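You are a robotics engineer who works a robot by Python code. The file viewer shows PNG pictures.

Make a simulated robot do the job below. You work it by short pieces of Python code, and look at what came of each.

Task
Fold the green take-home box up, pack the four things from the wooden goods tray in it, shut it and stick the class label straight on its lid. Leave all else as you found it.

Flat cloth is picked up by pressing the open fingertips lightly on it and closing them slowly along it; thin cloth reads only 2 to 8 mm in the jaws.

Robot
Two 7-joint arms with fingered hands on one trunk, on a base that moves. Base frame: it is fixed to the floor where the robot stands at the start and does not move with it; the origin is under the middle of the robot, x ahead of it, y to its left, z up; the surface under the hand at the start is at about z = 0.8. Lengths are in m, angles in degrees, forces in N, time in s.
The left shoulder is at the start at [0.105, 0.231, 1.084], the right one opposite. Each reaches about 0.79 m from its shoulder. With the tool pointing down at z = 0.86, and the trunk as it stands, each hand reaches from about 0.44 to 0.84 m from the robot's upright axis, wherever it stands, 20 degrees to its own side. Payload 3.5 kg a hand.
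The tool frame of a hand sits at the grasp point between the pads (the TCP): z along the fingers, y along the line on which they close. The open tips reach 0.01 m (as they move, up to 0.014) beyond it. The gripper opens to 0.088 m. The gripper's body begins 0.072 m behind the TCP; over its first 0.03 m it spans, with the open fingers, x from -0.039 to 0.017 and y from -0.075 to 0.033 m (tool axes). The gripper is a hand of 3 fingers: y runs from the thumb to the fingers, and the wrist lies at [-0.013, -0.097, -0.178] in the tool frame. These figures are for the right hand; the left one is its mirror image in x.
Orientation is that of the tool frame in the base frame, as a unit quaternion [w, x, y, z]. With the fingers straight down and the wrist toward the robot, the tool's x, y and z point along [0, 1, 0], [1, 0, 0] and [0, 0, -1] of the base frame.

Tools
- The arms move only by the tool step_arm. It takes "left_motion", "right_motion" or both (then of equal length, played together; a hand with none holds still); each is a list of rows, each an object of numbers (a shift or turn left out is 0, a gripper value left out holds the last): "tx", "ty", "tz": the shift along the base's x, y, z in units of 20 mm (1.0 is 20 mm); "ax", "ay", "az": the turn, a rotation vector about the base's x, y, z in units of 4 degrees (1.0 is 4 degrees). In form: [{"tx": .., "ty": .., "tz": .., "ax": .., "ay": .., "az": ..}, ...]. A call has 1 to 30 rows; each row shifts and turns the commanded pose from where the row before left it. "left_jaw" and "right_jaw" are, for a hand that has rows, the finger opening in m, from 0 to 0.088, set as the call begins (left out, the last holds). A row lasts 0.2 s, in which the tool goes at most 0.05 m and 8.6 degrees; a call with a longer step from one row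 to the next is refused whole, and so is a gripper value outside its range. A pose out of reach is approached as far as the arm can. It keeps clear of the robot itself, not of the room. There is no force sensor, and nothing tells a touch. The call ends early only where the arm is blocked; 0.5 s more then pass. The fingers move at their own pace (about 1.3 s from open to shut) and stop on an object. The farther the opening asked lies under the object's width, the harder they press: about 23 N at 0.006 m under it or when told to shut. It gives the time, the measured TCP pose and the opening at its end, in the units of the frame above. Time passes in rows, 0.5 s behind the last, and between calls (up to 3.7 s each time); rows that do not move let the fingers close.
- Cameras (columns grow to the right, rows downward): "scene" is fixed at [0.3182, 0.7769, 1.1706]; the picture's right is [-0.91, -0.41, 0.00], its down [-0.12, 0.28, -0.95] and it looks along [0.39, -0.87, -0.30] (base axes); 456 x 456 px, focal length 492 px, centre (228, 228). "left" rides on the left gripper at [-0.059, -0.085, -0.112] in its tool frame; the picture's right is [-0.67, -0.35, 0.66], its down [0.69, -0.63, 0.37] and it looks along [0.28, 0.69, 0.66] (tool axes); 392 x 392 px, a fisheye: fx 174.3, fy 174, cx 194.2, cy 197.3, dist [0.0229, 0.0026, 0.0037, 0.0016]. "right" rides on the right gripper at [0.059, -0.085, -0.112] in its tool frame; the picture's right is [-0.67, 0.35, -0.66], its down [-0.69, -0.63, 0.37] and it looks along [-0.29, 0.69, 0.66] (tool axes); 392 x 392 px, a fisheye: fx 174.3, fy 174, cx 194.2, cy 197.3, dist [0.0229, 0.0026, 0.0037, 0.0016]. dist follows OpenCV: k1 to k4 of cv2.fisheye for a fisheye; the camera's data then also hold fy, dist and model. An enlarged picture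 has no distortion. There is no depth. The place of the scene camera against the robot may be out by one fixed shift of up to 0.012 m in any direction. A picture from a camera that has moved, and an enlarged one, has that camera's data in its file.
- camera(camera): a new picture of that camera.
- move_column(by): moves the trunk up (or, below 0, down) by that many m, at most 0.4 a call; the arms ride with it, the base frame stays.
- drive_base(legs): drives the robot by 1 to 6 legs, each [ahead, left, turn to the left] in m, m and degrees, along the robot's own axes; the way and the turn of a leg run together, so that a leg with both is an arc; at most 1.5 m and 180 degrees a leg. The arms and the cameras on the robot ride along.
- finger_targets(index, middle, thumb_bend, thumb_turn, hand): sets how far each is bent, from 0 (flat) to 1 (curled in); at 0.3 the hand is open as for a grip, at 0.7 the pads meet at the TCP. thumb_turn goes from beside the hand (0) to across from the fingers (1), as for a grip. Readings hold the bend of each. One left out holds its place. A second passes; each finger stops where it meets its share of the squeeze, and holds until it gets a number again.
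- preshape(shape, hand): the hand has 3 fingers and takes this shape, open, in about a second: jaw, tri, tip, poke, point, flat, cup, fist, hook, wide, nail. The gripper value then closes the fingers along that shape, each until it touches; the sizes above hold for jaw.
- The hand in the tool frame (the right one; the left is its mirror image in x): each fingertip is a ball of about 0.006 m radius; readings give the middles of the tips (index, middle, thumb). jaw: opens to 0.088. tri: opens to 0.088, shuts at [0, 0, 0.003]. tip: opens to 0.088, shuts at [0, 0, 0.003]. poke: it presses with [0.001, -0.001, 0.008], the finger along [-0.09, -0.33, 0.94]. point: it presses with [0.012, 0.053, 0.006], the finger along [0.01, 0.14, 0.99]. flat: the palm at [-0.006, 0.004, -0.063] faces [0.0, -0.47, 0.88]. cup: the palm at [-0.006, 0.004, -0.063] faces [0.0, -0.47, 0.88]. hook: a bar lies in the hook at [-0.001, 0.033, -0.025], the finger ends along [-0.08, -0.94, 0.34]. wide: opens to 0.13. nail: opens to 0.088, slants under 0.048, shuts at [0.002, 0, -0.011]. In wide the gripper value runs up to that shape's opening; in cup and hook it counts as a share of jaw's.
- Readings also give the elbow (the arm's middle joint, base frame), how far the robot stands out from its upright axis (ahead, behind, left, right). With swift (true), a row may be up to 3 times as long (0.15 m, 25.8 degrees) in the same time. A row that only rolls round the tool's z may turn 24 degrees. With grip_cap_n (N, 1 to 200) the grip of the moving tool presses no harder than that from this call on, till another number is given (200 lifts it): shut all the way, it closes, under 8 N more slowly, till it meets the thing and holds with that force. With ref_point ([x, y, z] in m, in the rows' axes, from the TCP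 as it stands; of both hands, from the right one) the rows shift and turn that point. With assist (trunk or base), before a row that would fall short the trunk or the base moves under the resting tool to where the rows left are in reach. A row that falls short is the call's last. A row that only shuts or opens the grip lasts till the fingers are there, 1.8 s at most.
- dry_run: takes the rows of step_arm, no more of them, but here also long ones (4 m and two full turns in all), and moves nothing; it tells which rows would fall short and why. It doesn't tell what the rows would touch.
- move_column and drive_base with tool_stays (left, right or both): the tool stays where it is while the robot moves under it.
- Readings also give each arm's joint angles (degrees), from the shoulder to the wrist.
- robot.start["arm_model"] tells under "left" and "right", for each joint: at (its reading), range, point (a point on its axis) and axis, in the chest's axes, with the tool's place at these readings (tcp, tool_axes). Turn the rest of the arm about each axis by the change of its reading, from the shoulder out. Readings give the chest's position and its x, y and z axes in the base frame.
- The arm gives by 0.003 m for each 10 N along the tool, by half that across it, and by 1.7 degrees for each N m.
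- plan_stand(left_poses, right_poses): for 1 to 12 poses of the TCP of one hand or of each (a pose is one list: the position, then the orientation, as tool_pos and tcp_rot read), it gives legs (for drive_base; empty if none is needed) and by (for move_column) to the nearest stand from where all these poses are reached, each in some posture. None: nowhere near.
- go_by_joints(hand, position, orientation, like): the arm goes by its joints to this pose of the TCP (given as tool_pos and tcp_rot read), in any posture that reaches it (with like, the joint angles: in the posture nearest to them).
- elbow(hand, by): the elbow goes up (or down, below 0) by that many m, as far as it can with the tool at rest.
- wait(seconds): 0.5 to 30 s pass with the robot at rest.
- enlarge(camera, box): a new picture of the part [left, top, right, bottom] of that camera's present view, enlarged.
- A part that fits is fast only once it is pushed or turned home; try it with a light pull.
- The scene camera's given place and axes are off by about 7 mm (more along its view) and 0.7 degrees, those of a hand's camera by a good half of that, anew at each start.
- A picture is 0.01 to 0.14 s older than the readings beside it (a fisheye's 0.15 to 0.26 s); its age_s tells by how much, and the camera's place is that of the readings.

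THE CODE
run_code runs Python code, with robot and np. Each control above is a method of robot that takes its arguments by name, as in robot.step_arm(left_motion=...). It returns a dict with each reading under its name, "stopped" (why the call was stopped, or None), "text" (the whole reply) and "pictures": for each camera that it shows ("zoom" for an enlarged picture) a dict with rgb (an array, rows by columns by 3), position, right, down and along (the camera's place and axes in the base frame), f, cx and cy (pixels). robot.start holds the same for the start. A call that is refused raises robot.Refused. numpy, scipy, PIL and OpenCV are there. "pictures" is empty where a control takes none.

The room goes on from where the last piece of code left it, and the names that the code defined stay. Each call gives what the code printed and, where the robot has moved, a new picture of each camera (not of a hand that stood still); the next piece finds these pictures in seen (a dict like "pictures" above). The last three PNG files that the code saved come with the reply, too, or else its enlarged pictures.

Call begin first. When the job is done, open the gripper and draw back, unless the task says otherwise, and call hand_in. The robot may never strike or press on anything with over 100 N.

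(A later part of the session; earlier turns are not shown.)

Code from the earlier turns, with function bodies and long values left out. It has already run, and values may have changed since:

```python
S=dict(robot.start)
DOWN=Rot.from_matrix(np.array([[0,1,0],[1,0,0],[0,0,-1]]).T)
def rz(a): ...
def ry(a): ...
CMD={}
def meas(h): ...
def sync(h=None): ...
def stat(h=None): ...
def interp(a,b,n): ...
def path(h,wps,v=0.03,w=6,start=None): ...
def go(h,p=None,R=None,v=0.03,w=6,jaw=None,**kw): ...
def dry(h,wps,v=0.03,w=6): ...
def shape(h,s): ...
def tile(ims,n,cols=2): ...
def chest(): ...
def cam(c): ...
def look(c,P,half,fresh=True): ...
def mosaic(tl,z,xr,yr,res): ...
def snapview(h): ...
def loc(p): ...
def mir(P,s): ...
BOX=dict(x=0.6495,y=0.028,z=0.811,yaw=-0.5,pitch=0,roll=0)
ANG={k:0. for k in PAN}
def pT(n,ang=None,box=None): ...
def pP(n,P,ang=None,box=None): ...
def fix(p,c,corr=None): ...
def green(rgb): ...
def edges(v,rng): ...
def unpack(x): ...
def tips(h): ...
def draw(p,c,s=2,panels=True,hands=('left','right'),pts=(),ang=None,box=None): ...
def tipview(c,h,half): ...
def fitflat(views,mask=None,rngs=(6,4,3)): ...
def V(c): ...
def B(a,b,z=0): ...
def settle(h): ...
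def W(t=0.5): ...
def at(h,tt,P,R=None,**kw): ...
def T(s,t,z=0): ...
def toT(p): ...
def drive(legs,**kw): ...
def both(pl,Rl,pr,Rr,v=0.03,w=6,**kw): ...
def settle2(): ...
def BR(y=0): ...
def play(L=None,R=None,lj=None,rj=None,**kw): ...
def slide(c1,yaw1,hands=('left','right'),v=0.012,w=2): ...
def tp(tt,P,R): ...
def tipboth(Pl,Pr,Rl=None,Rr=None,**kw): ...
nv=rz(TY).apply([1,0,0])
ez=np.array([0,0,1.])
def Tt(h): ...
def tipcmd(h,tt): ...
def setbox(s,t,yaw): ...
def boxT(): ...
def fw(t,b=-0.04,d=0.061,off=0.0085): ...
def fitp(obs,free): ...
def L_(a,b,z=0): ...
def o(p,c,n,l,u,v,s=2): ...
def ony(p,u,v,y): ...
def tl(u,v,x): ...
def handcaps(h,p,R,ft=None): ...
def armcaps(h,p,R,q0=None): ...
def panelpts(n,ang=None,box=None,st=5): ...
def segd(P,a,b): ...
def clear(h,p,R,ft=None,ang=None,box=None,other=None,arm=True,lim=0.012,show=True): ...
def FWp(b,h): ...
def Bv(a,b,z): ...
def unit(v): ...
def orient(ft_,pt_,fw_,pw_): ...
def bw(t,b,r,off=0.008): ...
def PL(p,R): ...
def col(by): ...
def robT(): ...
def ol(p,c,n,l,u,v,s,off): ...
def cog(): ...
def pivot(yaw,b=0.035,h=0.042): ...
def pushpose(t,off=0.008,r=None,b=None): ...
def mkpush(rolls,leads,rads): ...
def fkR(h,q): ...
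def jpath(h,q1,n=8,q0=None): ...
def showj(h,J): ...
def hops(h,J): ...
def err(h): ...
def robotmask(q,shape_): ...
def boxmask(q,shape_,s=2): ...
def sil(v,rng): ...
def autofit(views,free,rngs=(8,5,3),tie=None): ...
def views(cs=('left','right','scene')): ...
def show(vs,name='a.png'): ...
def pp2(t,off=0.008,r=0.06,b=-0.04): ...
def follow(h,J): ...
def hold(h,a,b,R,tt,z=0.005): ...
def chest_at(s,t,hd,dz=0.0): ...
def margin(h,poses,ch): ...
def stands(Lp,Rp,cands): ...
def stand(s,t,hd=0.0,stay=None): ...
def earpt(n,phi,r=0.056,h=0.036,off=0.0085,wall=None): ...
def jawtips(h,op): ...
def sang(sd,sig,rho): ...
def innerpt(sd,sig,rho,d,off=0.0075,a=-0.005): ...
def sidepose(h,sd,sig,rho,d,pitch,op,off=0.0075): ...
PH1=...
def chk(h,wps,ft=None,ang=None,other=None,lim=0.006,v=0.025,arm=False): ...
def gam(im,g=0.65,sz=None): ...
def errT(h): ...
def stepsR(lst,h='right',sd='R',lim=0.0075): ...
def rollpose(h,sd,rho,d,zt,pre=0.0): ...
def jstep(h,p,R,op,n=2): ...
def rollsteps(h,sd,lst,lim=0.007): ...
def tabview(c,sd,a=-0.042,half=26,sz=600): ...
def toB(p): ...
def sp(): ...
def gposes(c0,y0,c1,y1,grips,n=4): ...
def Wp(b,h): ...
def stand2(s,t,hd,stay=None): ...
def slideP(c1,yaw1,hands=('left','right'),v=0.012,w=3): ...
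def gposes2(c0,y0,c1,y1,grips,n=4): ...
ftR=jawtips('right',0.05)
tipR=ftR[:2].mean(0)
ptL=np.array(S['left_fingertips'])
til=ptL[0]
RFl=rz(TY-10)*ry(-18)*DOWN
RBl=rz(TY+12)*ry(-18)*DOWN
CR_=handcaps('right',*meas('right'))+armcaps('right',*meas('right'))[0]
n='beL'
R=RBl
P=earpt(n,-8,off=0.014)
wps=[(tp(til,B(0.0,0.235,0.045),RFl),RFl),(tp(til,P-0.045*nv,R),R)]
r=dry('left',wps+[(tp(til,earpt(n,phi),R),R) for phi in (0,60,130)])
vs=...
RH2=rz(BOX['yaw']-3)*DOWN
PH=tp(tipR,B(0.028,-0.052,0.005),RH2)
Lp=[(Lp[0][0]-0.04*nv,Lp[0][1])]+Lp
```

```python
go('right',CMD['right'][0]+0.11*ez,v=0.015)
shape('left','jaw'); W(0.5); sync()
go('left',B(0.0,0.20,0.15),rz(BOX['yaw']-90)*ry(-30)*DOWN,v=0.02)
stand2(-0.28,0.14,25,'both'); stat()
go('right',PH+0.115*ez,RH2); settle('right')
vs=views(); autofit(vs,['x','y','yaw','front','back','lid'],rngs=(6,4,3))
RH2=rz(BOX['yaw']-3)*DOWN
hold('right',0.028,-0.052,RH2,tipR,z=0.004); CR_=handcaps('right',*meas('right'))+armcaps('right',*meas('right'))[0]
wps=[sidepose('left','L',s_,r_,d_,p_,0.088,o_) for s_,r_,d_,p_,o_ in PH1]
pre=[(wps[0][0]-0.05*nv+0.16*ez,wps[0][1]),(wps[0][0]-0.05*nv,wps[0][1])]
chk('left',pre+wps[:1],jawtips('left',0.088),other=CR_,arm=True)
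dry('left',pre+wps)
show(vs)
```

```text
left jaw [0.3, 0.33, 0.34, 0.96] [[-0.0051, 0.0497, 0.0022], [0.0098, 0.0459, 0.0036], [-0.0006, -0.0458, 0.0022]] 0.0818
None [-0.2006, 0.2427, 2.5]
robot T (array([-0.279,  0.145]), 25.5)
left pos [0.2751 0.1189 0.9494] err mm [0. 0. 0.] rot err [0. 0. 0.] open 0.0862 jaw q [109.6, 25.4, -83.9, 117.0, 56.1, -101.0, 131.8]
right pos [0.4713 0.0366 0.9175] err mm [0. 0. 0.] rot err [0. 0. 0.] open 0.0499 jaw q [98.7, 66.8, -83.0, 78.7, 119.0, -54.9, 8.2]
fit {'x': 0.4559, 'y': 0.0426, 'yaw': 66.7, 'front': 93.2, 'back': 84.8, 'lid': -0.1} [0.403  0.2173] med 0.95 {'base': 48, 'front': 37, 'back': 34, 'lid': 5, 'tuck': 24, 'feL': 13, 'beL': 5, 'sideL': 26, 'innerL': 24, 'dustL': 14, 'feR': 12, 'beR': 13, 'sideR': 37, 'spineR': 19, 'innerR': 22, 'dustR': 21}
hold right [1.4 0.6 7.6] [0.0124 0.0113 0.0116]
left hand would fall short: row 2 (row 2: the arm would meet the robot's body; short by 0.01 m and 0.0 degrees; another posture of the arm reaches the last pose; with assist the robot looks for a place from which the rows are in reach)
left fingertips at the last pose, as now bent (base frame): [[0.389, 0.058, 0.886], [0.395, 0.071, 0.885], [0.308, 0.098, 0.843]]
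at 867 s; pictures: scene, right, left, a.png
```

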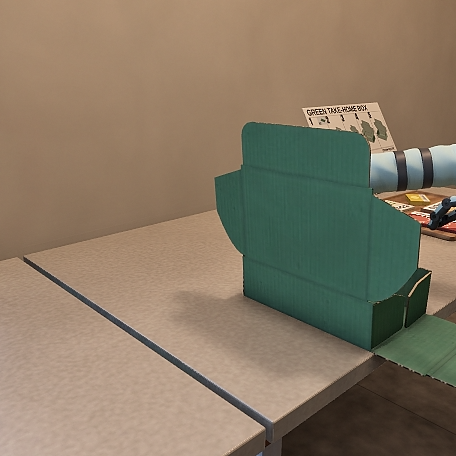

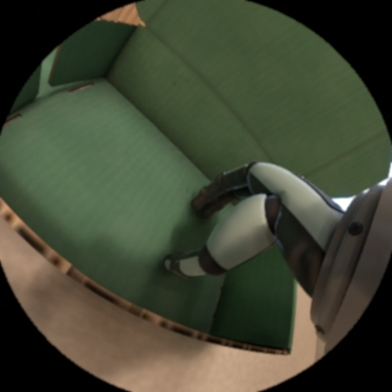

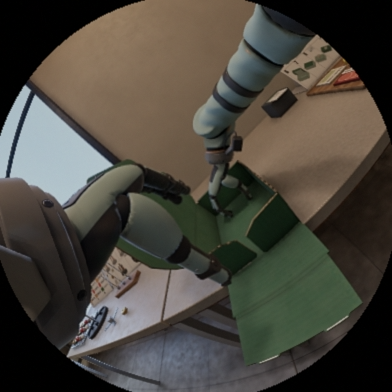

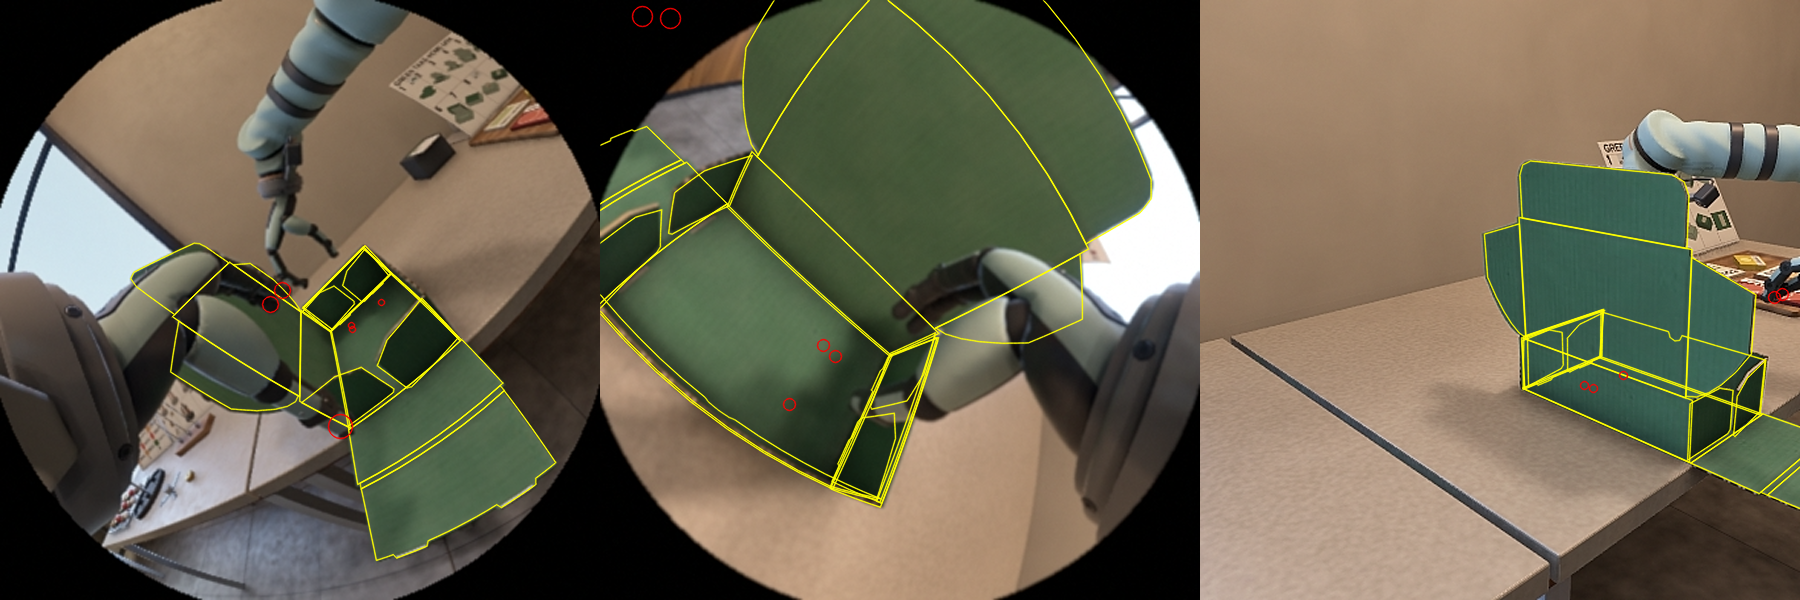

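```python
for bo,dy,da in [(0.034,0,0),(0.036,-10,0.0),(0.036,10,0),(0.04,-20,0.01)]:
    R0=rz(dy)*wps[0][1]; tj=jawtips('left',0.088)[:2].mean(0); F=innerpt('L',0,0,0.052,0.028)+Bv(da,0,0)
    pre=[(tp(tj,F-bo*nv+0.16*ez,R0),R0),(tp(tj,F-bo*nv,R0),R0)]
    print(bo,dy,da); chk('left',pre+wps[:1],jawtips('left',0.088),other=CR_,arm=True); dry('left',pre+wps)
```

```text
0.034 0 0
every row is in reach
left fingertips at the last pose, as now bent (base frame): [[0.389, 0.058, 0.886], [0.395, 0.071, 0.885], [0.308, 0.098, 0.843]]
0.036 -10 0.0
every row is in reach
left fingertips at the last pose, as now bent (base frame): [[0.389, 0.058, 0.886], [0.395, 0.071, 0.885], [0.308, 0.098, 0.843]]
0.036 10 0
left hand would fall short: row 2 (row 2: the arm would meet the robot's body; short by 0.01 m and 0.0 degrees; another posture of the arm reaches the last pose; with assist the robot looks for a place from which the rows are in reach)
left fingertips at the last pose, as now bent (base frame): [[0.389, 0.058, 0.886], [0.395, 0.071, 0.885], [0.308, 0.098, 0.843]]
0.04 -20 0.01
every row is in reach
left fingertips at the last pose, as now bent (base frame): [[0.389, 0.058, 0.886], [0.395, 0.071, 0.885], [0.308, 0.098, 0.843]]
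at 867 s; pictures: scene
```

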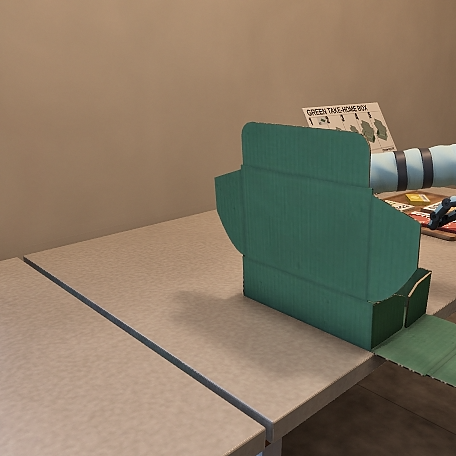

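```python
bo=0.038; R0=rz(-10)*wps[0][1]; F=innerpt('L',0,0,0.052,0.028)
pre=[(tp(tj,F-bo*nv+0.16*ez,R0),R0),(tp(tj,F-bo*nv,R0),R0)]
play(L=path('left',pre,v=0.025),lj=0.088); settle('left')
go('left',*wps[0],v=0.012)
play(L=path('left',wps[1:5],v=0.008,w=3)); print(errT('left'),S['left_fingertips'][:2],errT('right'))
ANG.update(sang('L',30,27)); va=V('left'); ia=draw(va,'left',1.5)
stepsR([(s_,r_,0.055,p_,0.088) for s_,r_,p_ in [(42,24,-54),(58,24,-50),(75,27,-46),(88,30,-42)]],h='left',sd='L')
ANG.update(sang('L',88,30)); vs=views(); tile([ia]+[draw(v,v['cam'],588/v['rgb'].shape[0]) for v in vs],'a.png',2)
```

```text
[-0.6  0.7 -0.5] [[-0.0051, 0.0497, 0.0022], [0.0089, 0.05, 0.0027]] [1.  1.5 7.6]
(42, 24, 0.055) [-2.5  0.4 -0.5] [[50.0, 2.0], [50.0, 3.0], [-50.0, 1.0]] [0.7 1.1 7.8]
(58, 24, 0.055) [-1.9  1.5 -0.5] [[50.0, 2.0], [49.0, 3.0], [-50.0, 1.0]] [0.6 1.3 7.5]
(75, 27, 0.055) [-1.1  1.6 -2.1] [[50.0, 2.0], [49.0, 3.0], [-50.0, 1.0]] [1.5 1.7 8.1]
(88, 30, 0.055) [-1.5  1.6  0.5] [[50.0, 2.0], [49.0, 4.0], [-50.0, 1.0]] [0.2 0.5 7. ]
at 883 s; pictures: scene, left, a.png
```

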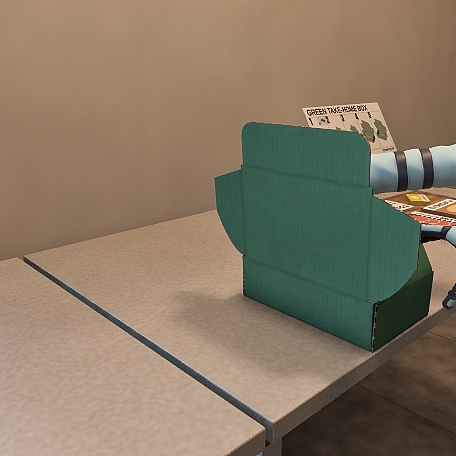

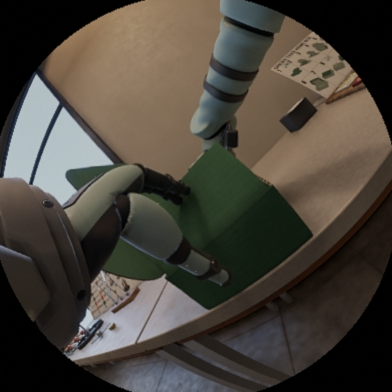

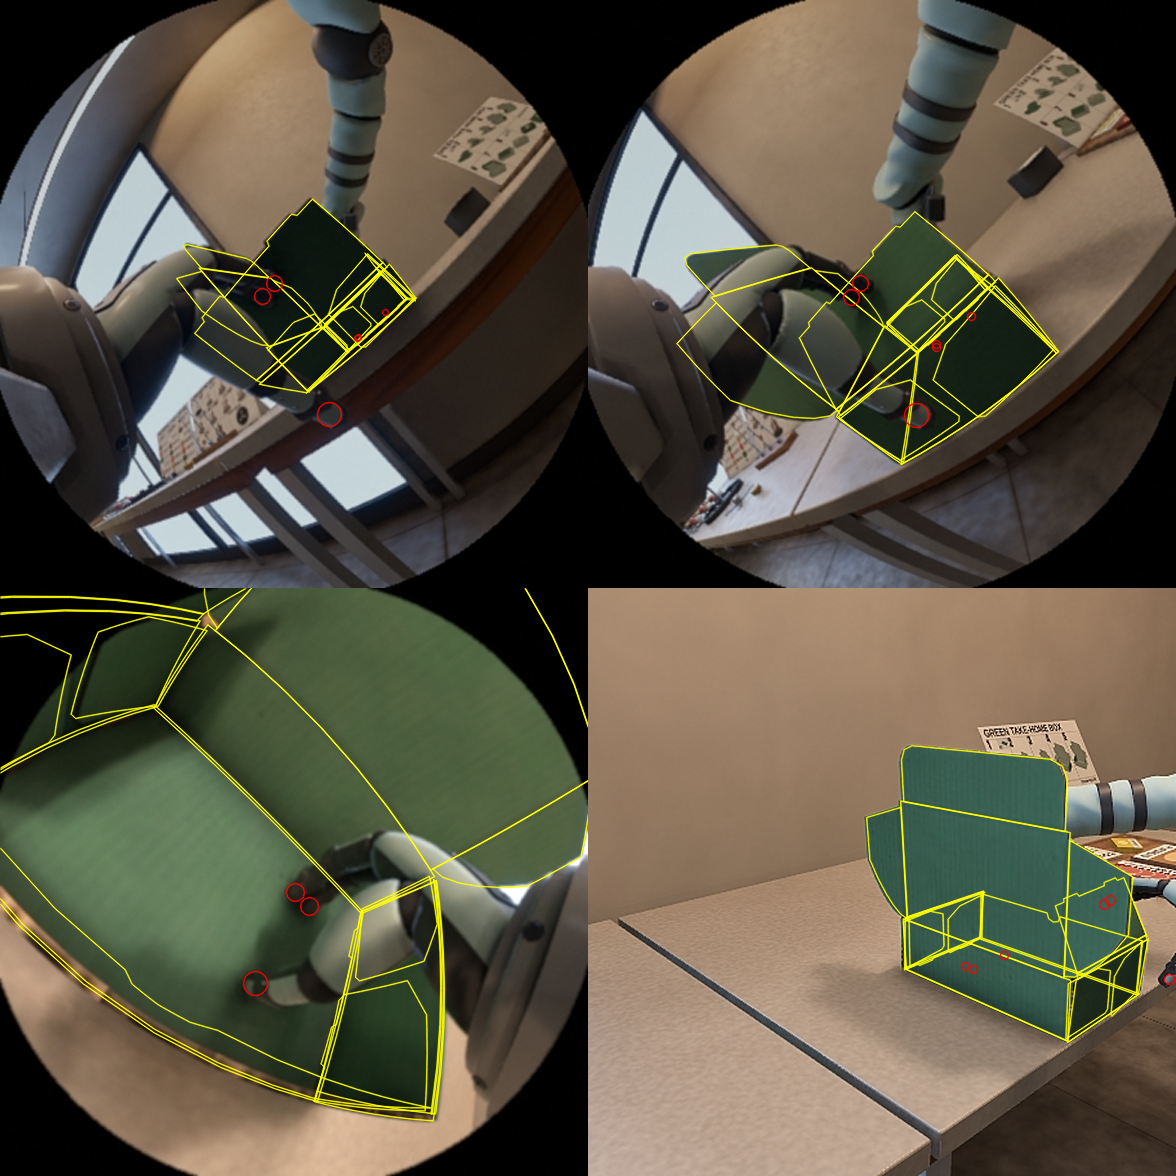

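```python
ANG['front']=89
stepsR([(s_,r_,0.055,p_,0.088) for s_,r_,p_ in [(90,42,-38),(90,55,-34),(90,70,-30),(90,88,-26)]],h='left',sd='L')
for op in (0.079,0.070,0.062):
    jstep('left',*sidepose('left','L',90,90,0.052,-26,op),op)
print(errT('left'),S['left_opening'])
rollsteps('left','L',[(100,0.051,0.053),(115,0.05,0.051),(128,0.049,0.047),(140,0.048,0.043),(150,0.047,0.040),(160,0.047,0.036)])
ANG.update(sang('L',90,158)); vs=views(); show(vs)
```

```text
(90, 42, 0.055) [-1.3  1.6 -0.1] [[50.0, 2.0], [49.0, 3.0], [-50.0, 1.0]] [0.2 0.2 7. ]
(90, 55, 0.055) [-2.   1.   1.7] [[50.0, 2.0], [51.0, 3.0], [-50.0, 1.0]] [0.3 0.1 7.3]
(90, 70, 0.055) [-1.5  0.6 -0.4] [[50.0, 2.0], [51.0, 3.0], [-50.0, 1.0]] [0.3 0.  7.3]
(90, 88, 0.055) [-1.5  0.9  1.1] [[50.0, 2.0], [50.0, 2.0], [-50.0, 1.0]] [0.3 0.6 7.2]
[-0.4 -0.6 -0.6] 0.0513
(100, 0.051, 0.053) op 0.0563 0.0597 [-1.5  1.2 -1.5] [[34.0, 3.0], [36.0, 3.0], [-35.0, 3.0]]
(115, 0.05, 0.051) op 0.0506 0.0455 [-1.8  1.1 -0.7] [[26.0, 2.0], [29.0, 3.0], [-30.0, 3.0]]
(128, 0.049, 0.047) op 0.0448 0.0451 [-2.5  0.2 -1.3] [[28.0, 3.0], [29.0, 3.0], [-30.0, 3.0]]
(140, 0.048, 0.043) op 0.0382 0.0371 [-0.8  3.   0.2] [[24.0, 3.0], [24.0, 3.0], [-23.0, 3.0]]
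(150, 0.047, 0.04) op 0.0317 0.0293 [-2.7  1.6  0.8] [[18.0, 3.0], [20.0, 2.0], [-20.0, 2.0]]
(160, 0.047, 0.036) op 0.0250 0.0227 [-1.6  1.4  1.9] [[15.0, 2.0], [16.0, 2.0], [-16.0, 3.0]]
at 898 s; pictures: scene, left, a.png
```

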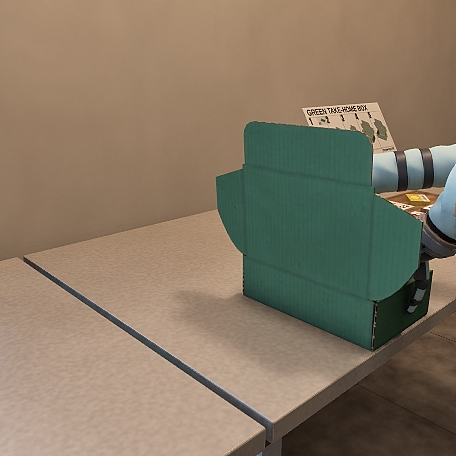

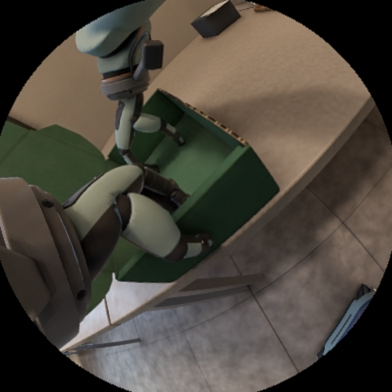

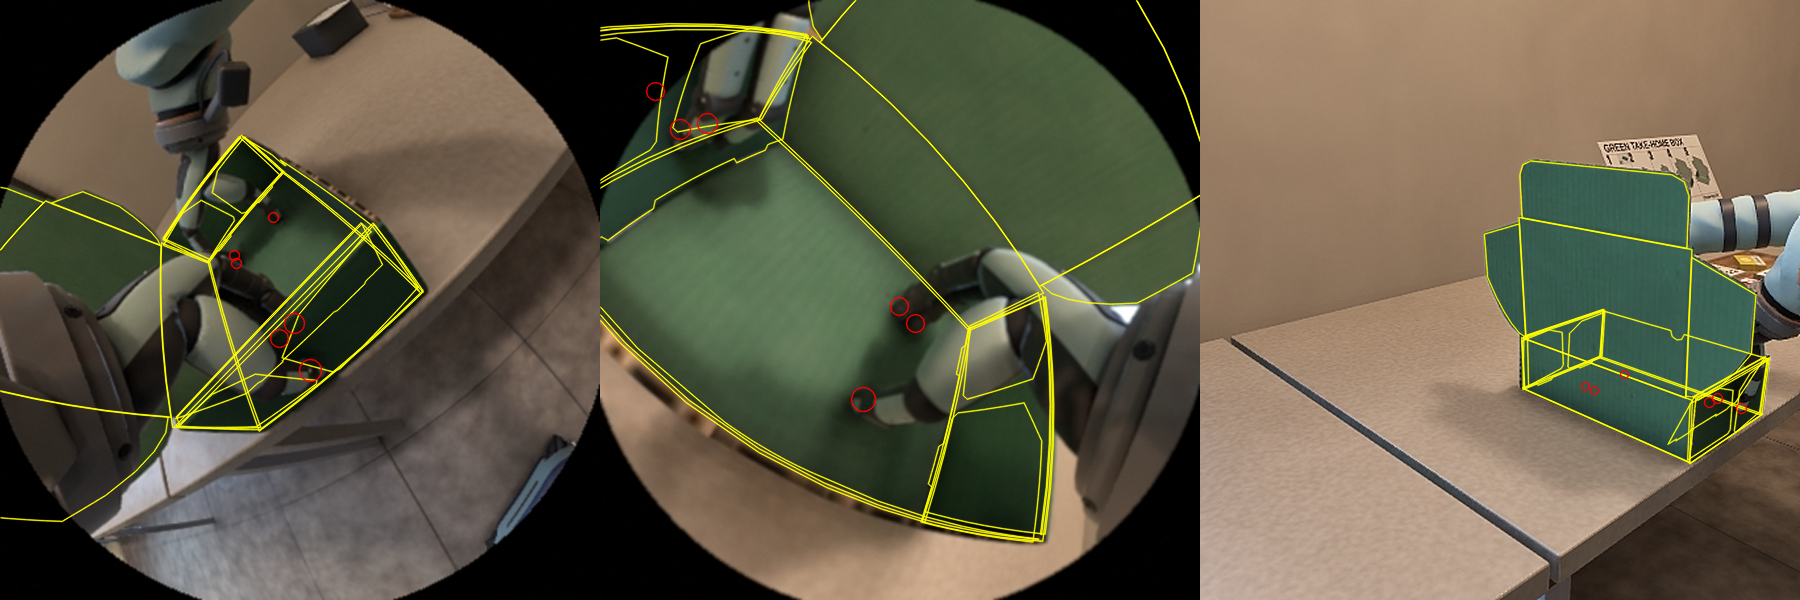

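```python
rollsteps('left','L',[(169,.048,.032)])
p,R,op=rollpose('left','L',180,.048,.030); jstep('left',p,R,0.012); jstep('left',p,R,0.0,n=4)
print(S['left_opening'],errT('left'),np.round([toB(t) for t in tips('left')],4))
ANG.update(sideL=90,spineL=60,innerL=120)
tile([tabview('right','L',-0.042,20),tabview('right','L',0.042,20),gam(look('left',B(-0.06,0.118,0.06),50)['rgb'],0.6,600),gam(look('scene',B(0.05,0.118,0.05),40)['rgb'],0.6,600)],'t.png')
```

```text
(169, 0.048, 0.032) op 0.0185 0.0236 [-0.4  2.5  4.8] [[16.0, 3.0], [17.0, 2.0], [-15.0, 2.0]]
0.0231 [2.  1.1 7.8] [[-0.0103  0.1002  0.0347]
 [ 0.003   0.0976  0.0347]
 [-0.0058  0.1302  0.0396]]
at 901 s; pictures: scene, left, t.png
```

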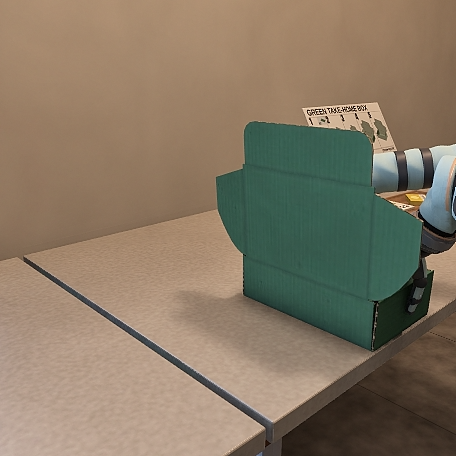

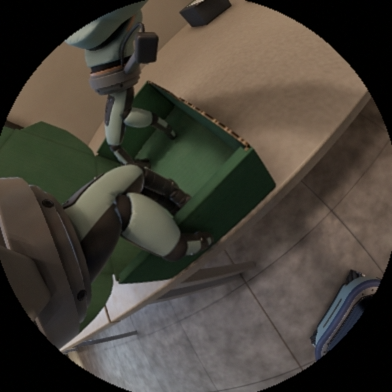

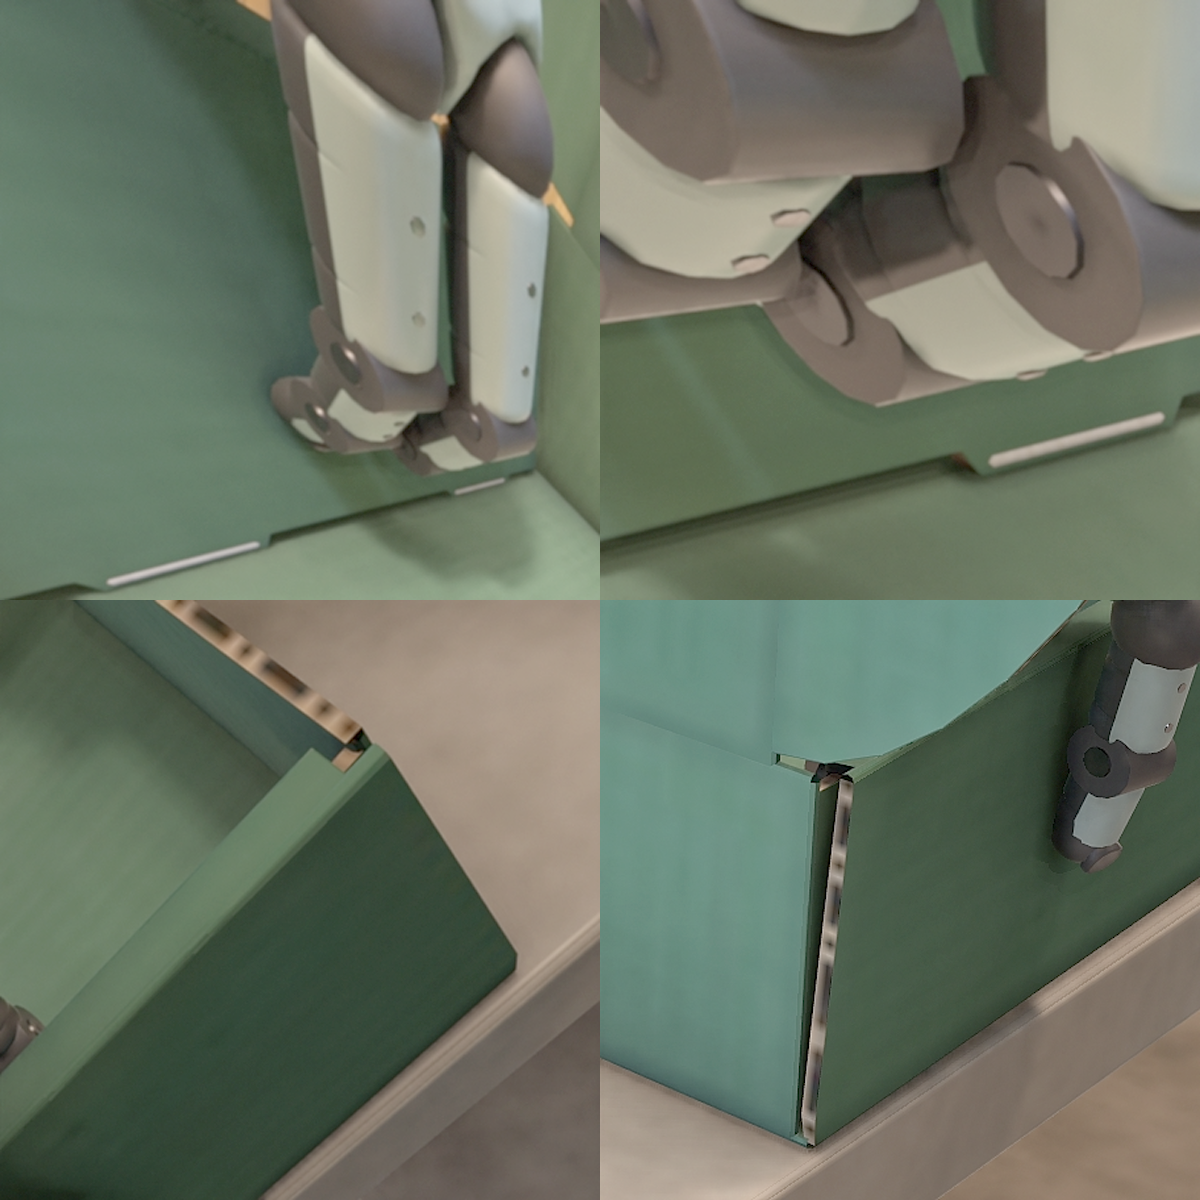

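```python
for dz in (0.005,0.004):
    go('left',CMD['left'][0]+dz*ez,v=0.003); play(L=[CMD['left']]*2,lj=0.0)
    print(S['left_opening'],errT('left'),np.round([toB(t) for t in tips('left')],4).tolist())
tile([tabview('right','L',-0.042,20),gam(look('left',B(-0.06,0.118,0.06),50)['rgb'],0.6,600)],'t.png')
```

```text
0.0223 [ 3.6 -0.1  2.2] [[-0.0115, 0.0987, 0.034], [0.0013, 0.0972, 0.0332], [-0.007, 0.1285, 0.039]]
0.0219 [ 0.5  2.5 -1.2] [[-0.0089, 0.1018, 0.0345], [0.0039, 0.1003, 0.0337], [-0.0045, 0.1302, 0.0398]]
at 904 s; pictures: scene, t.png
```

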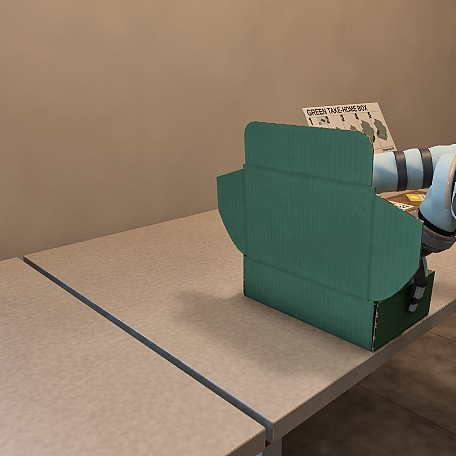

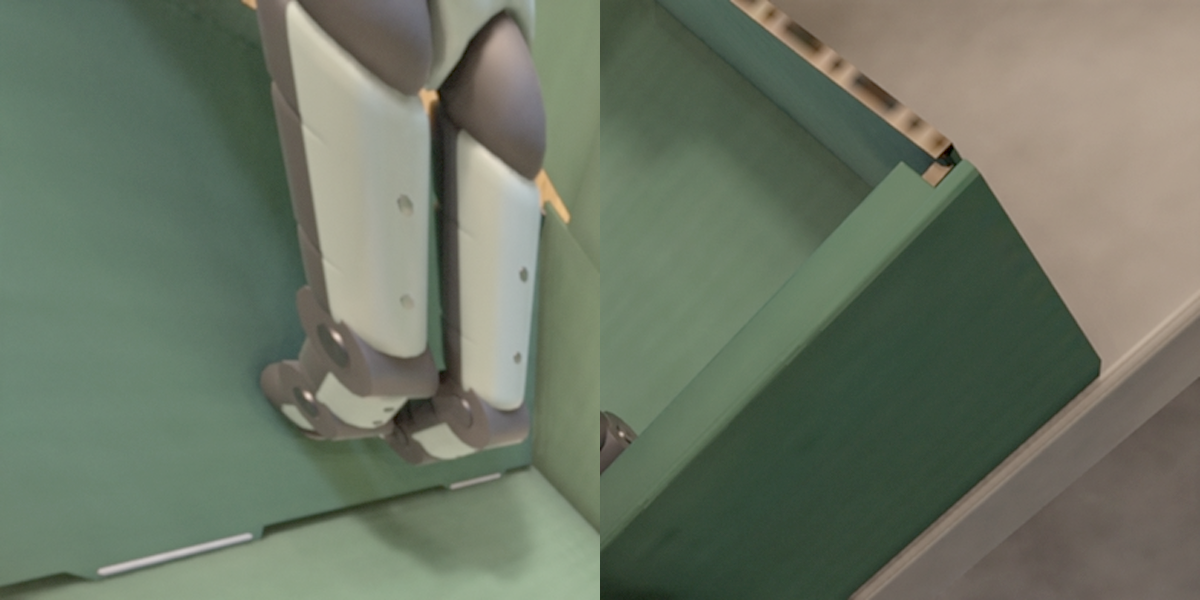

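```python
play(L=[CMD['left']]*3,lj=0.036)
print(S['left_opening'],np.round([toB(t) for t in tips('left')],4).tolist())
R=rz(BOX['yaw']-90)*ry(12)*DOWN
p=B(-0.005,0.113,0.0215)
clear('left',p,R,jawtips('left',0.03),sang('L',90,160),other=CR_,lim=0.006)
go('left',p,R,v=0.005); settle('left'); print(errT('left'),np.round([toB(t) for t in tips('left')],4).tolist())
play(L=interp(CMD['left'],(B(-0.005,0.1175,0.0225),R),5),lj=0.0); play(L=[CMD['left']]*2)
print(S['left_opening'],errT('left'),np.round([toB(t) for t in tips('left')],4).tolist())
tile([tabview('right','L',-0.042,20),gam(look('left',B(-0.06,0.118,0.06),50)['rgb'],0.6,600)],'t.png')
```

```text
0.0389 [[-0.0113, 0.0935, 0.0325], [0.0023, 0.0931, 0.0322], [-0.0053, 0.1428, 0.042]]
left ik 0.00 [98, 2, -70, 54, 84, -85, 73] [(-8, 'idx2', 'innerL'), (-8, 'mid2', 'innerL'), (-1, 'th1', 'sideL'), (-1, 'th1', 'spineL'), (-1, 'th2', 'feL'), (2, 'th1', 'feL'), (3, 'th2', 'sideL'), (4, 'idx2', 'base'), (4, 'th1', 'innerL')]
[ 0.2  0.9 -0.8] [[-0.0096, 0.0894, 0.0123], [0.0044, 0.0897, 0.0123], [-0.0038, 0.1386, 0.0236]]
0.0344 [ 2.3  0.6 -0.8] [[-0.0097, 0.0932, 0.0135], [0.0041, 0.0922, 0.0133], [-0.0045, 0.1354, 0.0242]]
at 910 s; pictures: scene, left, t.png
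```

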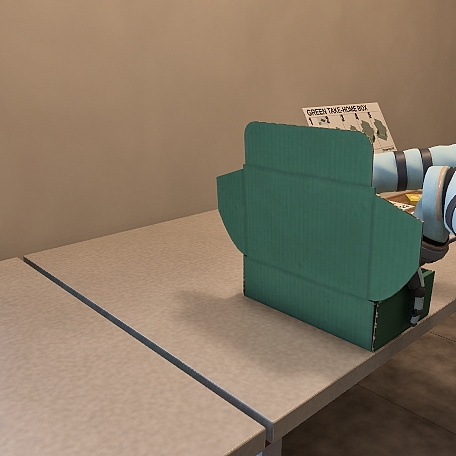

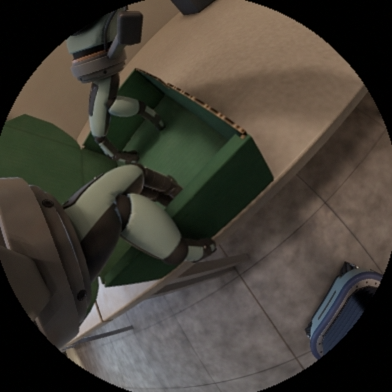

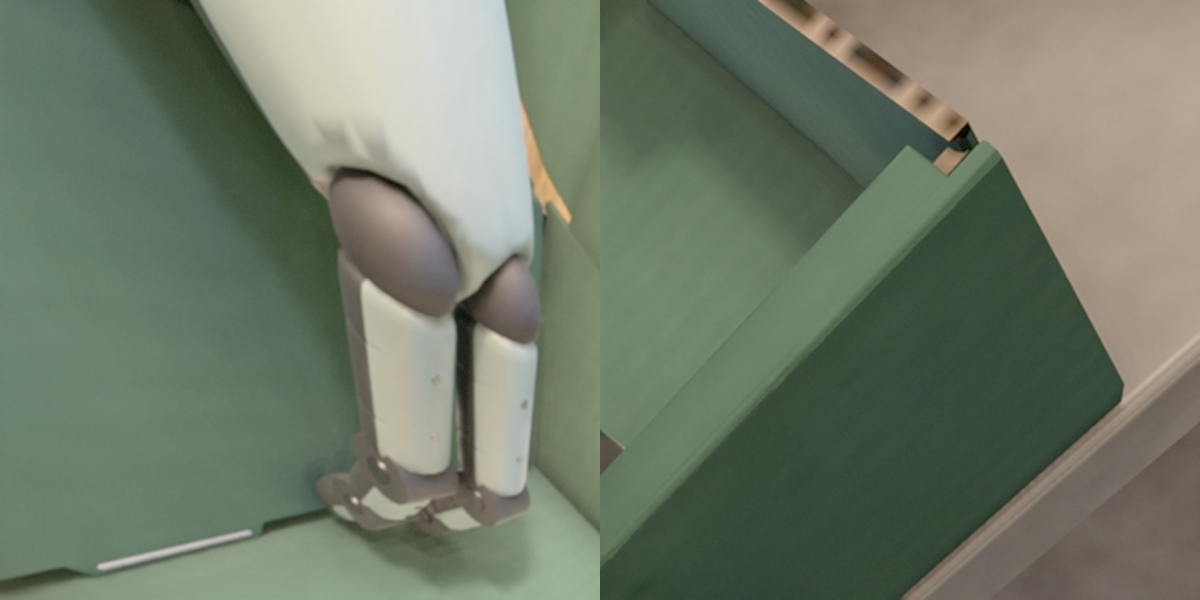

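```python
play(L=[CMD['left']]*3,lj=0.042)
R=rz(BOX['yaw']-90)*ry(1)*DOWN
p=B(-0.005,0.1125,0.019)
clear('left',p,R,jawtips('left',0.028),sang('L',90,164),other=CR_,lim=0.008)
go('left',p,R,v=0.004,w=3); print(errT('left'),np.round([toB(t) for t in tips('left')],4).tolist())
play(L=[CMD['left']]*4,lj=0.0)
print(S['left_opening'],errT('left'),np.round([toB(t) for t in tips('left')],4).tolist())
play(L=interp(CMD['left'],(B(-0.005,0.1175,0.020),R),4),lj=0.0); play(L=[CMD['left']]*2)
print(S['left_opening'],errT('left'),np.round([toB(t) for t in tips('left')],4).tolist())
tile([tabview('right','L',-0.042,20),gam(look('left',B(-0.06,0.118,0.06),50)['rgb'],0.6,600)],'t.png')
```

```text
left ik 0.00 [94, 7, -73, 68, 70, -80, 84] [(-3, 'idx2', 'innerL'), (-3, 'mid2', 'innerL'), (-2, 'th2', 'feL'), (2, 'th2', 'sideL'), (4, 'palm', 'innerL'), (4, 'palm', 'spineL'), (4, 'th2', 'beL'), (5, 'th1', 'feL'), (6, 'idx2', 'base')]
[-0.3  1.5 -1. ] [[-0.0085, 0.0847, 0.0142], [0.0055, 0.0845, 0.014], [-0.0037, 0.1374, 0.0162]]
0.0228 [-1.7  2.4 -1.8] [[-0.0074, 0.0985, 0.0139], [0.006, 0.0984, 0.0149], [-0.0027, 0.1296, 0.0157]]
0.0166 [-0.4  2.1 -3.5] [[-0.0089, 0.105, 0.0136], [0.0063, 0.1039, 0.0136], [-0.0023, 0.128, 0.016]]
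at 917 s; pictures: scene, left, t.png
```

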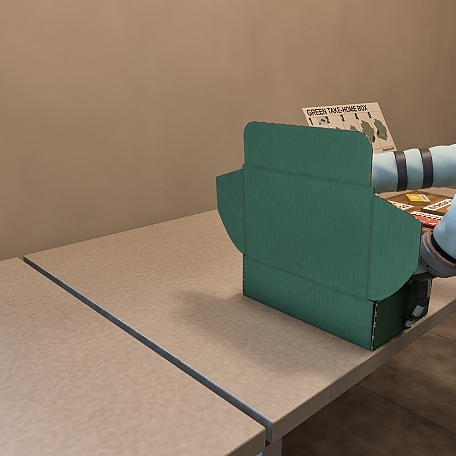

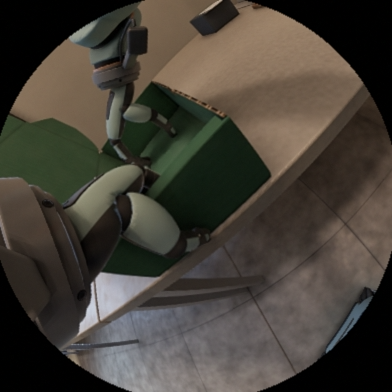

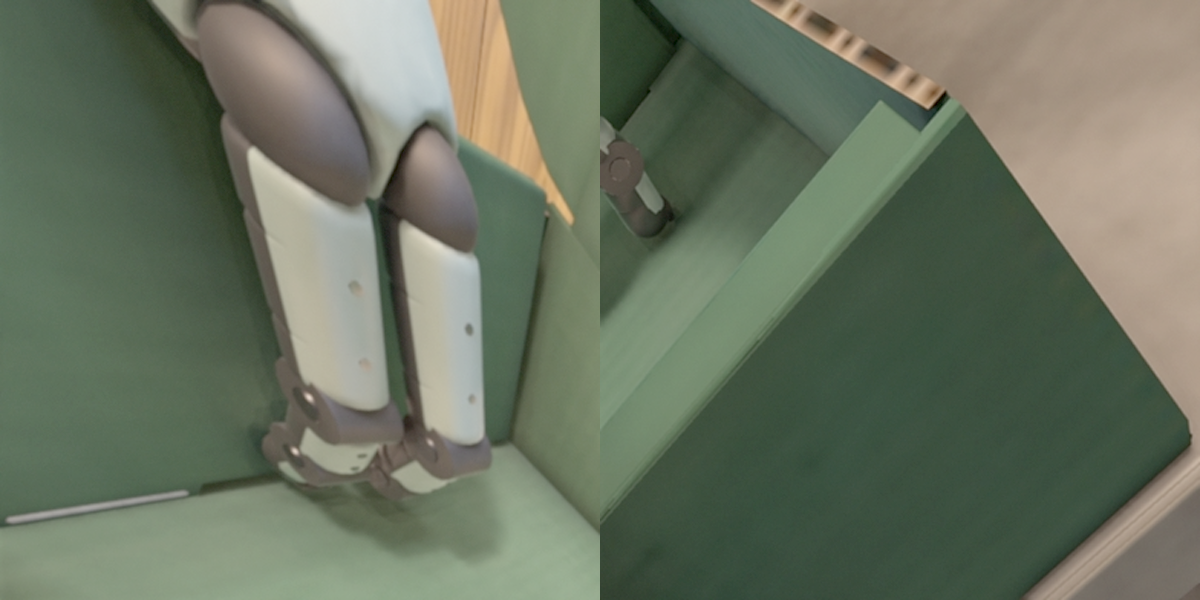

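```python
for i in range(3):
    play(L=interp(CMD['left'],(CMD['left'][0]+Bv(0,0.0015,0),R),3),lj=0.0); play(L=[CMD['left']]*2)
    print(S['left_opening'],errT('left'),np.round([toB(t) for t in tips('left')],4).tolist(),errT('right'))
    if S['left_opening']<0.0105: break
tile([tabview('right','L',-0.042,20),gam(look('left',B(-0.06,0.118,0.06),50)['rgb'],0.6,600)],'t.png')
```

```text
0.012 [-0.7  0.9 -2.9] [[-0.0087, 0.11, 0.0151], [0.0047, 0.1082, 0.016], [-0.0042, 0.1263, 0.0167]] [ 1.5 -0.2  6.1]
0.0117 [ 0.1  0.5 -1.5] [[-0.0091, 0.1107, 0.0165], [0.0043, 0.1089, 0.0175], [-0.0046, 0.127, 0.0181]] [1.  0.4 6.2]
0.0104 [ 0.7  2.7 -3.6] [[-0.0029, 0.1121, 0.0143], [0.0057, 0.1101, 0.0138], [0.0001, 0.1265, 0.0157]] [2.  2.7 7. ]
at 923 s; pictures: scene, left, t.png
```

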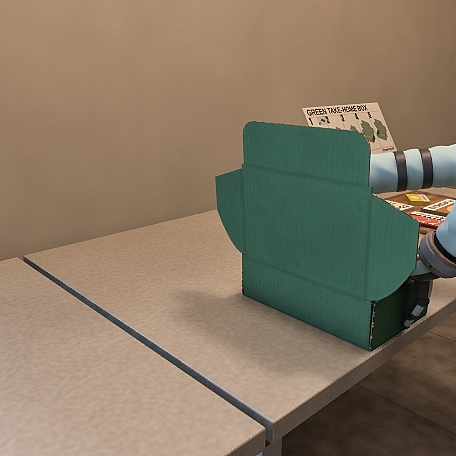

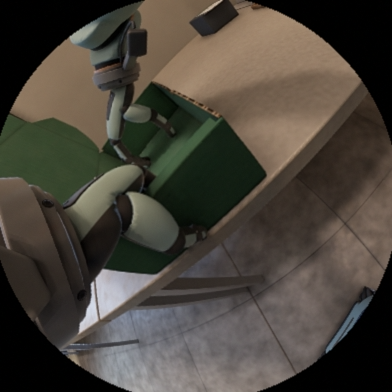

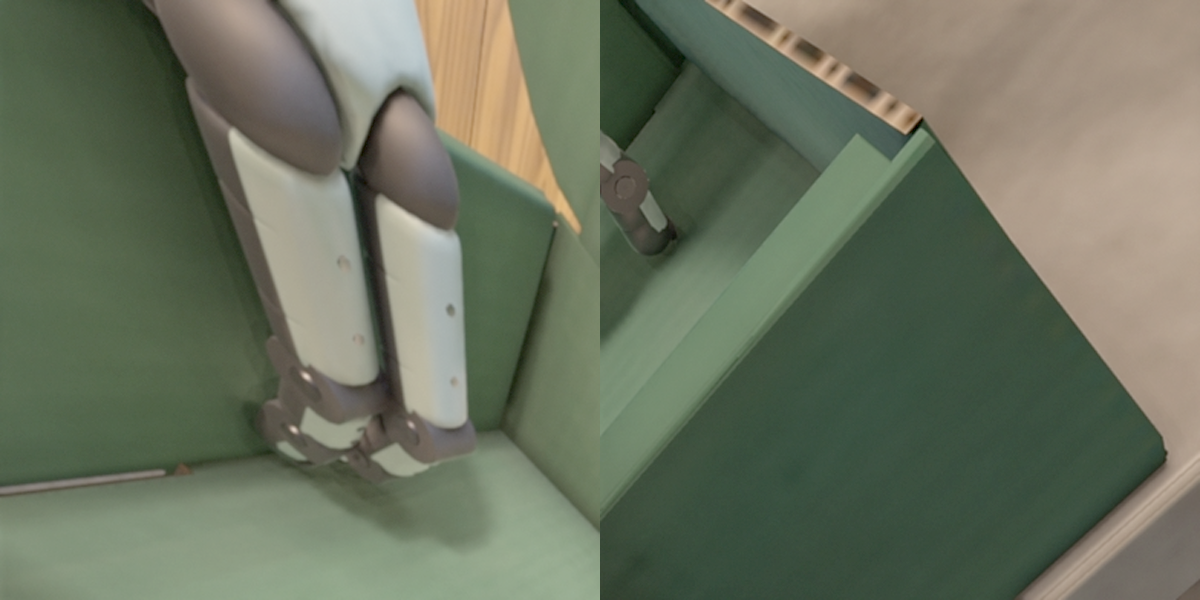

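```python
go('left',CMD['left'][0]-0.003*ez+Bv(0,-0.003,0),v=0.003)
play(L=[CMD['left']]*4,lj=0.035)
go('left',CMD['left'][0]+0.095*ez,v=0.012)
go('right',CMD['right'][0]+0.012*ez,v=0.006); go('right',CMD['right'][0]+Bv(0,0.03,0.005),v=0.01)
a=look('right',B(-0.042,0.115,0.004),14); b=look('right',B(0.042,0.115,0.004),14)
tile([gam(a['rgb'],0.55,600),gam(b['rgb'],0.55,600),gam(look('left',B(0.0,0.118,0.06),90)['rgb'],0.6,600),gam(look('scene',B(0.05,0.118,0.05),40)['rgb'],0.6,600)],'t.png')
```

```text
at 930 s; pictures: scene, right, left, t.png
```

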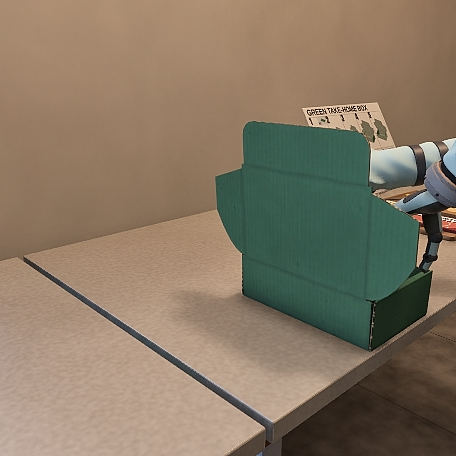

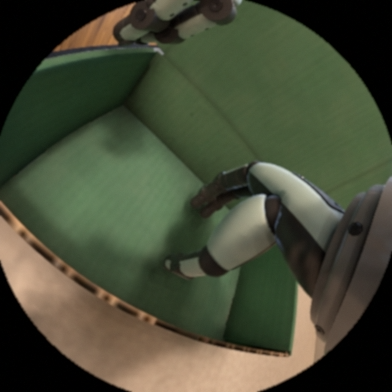

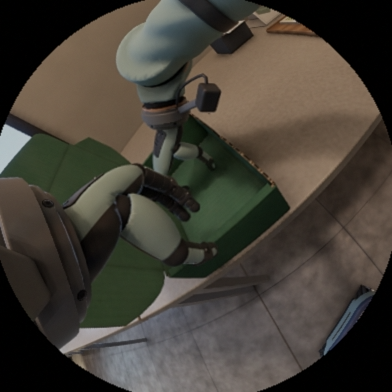

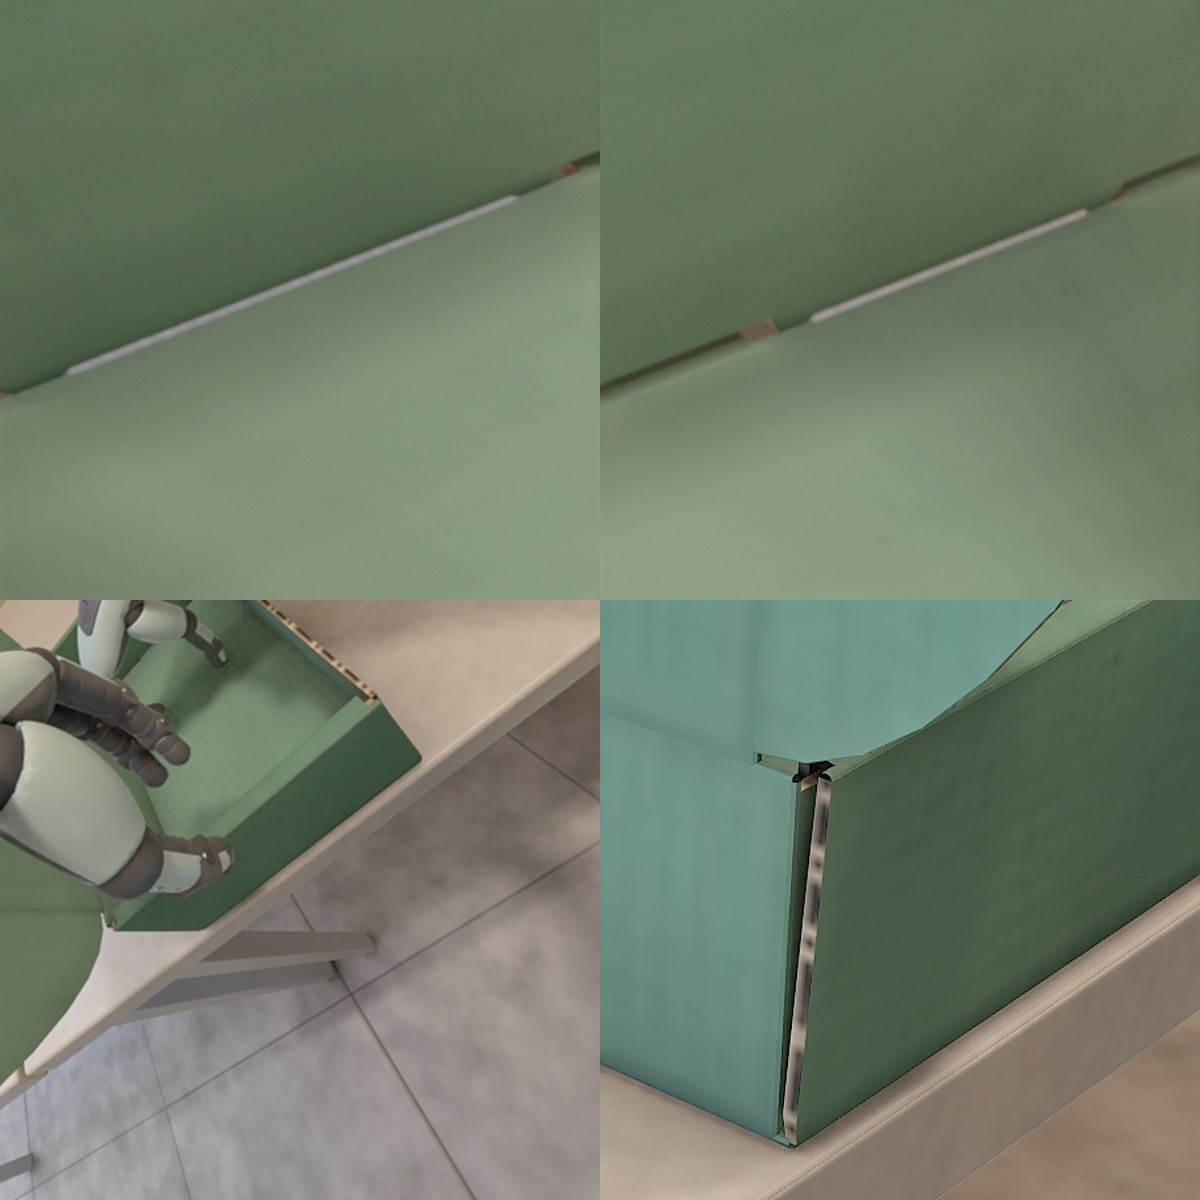

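```python
ANG.update(sideL=90,spineL=75,innerL=105,feL=90,beL=90)
go('right',CMD['right'][0]+0.10*ez,v=0.02)
vs=views(); autofit(vs,['x','y','yaw','front','back','lid'],rngs=(6,4,3))
ftl=jawtips('left',0.035); R=rz(BOX['yaw']-90)*DOWN
p0=tp(ftl[:2].mean(0),B(-0.01,0.1165,0.095),R); go('left',p0,R,v=0.01); settle('left')
for z in (0.085,0.081,0.078,0.076):
    go('left',p0+np.array([0,0,z-0.095]),v=0.003); e=errT('left'); print(z,e,np.round([toB(t) for t in tips('left')][:2],4).tolist())
    if e[2]>7: break
ia=gam(look('scene',B(0.07,0.118,0.06),24)['rgb'],0.6,600)
go('left',p0+0.015*ez,v=0.005)
tile([ia,gam(look('scene',B(0.07,0.118,0.06),24)['rgb'],0.6,600)],'t.png')
G=gposes((0.403,0.217),90,(0.42,0.24),0,{'right':(-0.08,-0.07,0.052,0),'left':(-0.03,0.118,0.052,-90)})
stands(G['left'],G['right'],[(-0.2,0.2,10),(-0.2,0.17,10),(-0.2,0.17,15),(-0.2,0.2,5)])
```

```text
fit {'x': 0.4597, 'y': 0.043, 'yaw': 67.4, 'front': 89.5, 'back': 90.1, 'lid': -5.1} [0.4064 0.2192] med 0.94 {'base': 74, 'front': 32, 'back': 36, 'lid': 3, 'tuck': 29, 'feL': 15, 'beL': 10, 'sideL': 50, 'dustL': 10, 'feR': 14, 'beR': 8, 'sideR': 34, 'spineR': 13, 'innerR': 9, 'dustR': 24}
0.085 [-1.3 -0.   0.7] [[-0.0176, 0.118, 0.0851], [-0.0024, 0.1172, 0.0858]]
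0.081 [-0.3  1.6  1.4] [[-0.016, 0.117, 0.0818], [-0.0008, 0.1163, 0.0825]]
0.078 [-0.1  0.   3. ] [[-0.0176, 0.1168, 0.0805], [-0.0024, 0.116, 0.0812]]
0.076 [-0.1  0.3  4.8] [[-0.0163, 0.117, 0.0813], [-0.002, 0.1172, 0.0808]]
(-0.2, 0.2, 10) L (41, (4, 5)) R (23, (4, 6))
(-0.2, 0.17, 10) L (41, (4, 5)) R (28, (4, 6))
(-0.2, 0.17, 15) L (36, (4, 4)) R (23, (4, 6))
(-0.2, 0.2, 5) L (41, (1, 4)) R (30, (4, 6))
at 938 s; pictures: scene, right, left, t.png
```

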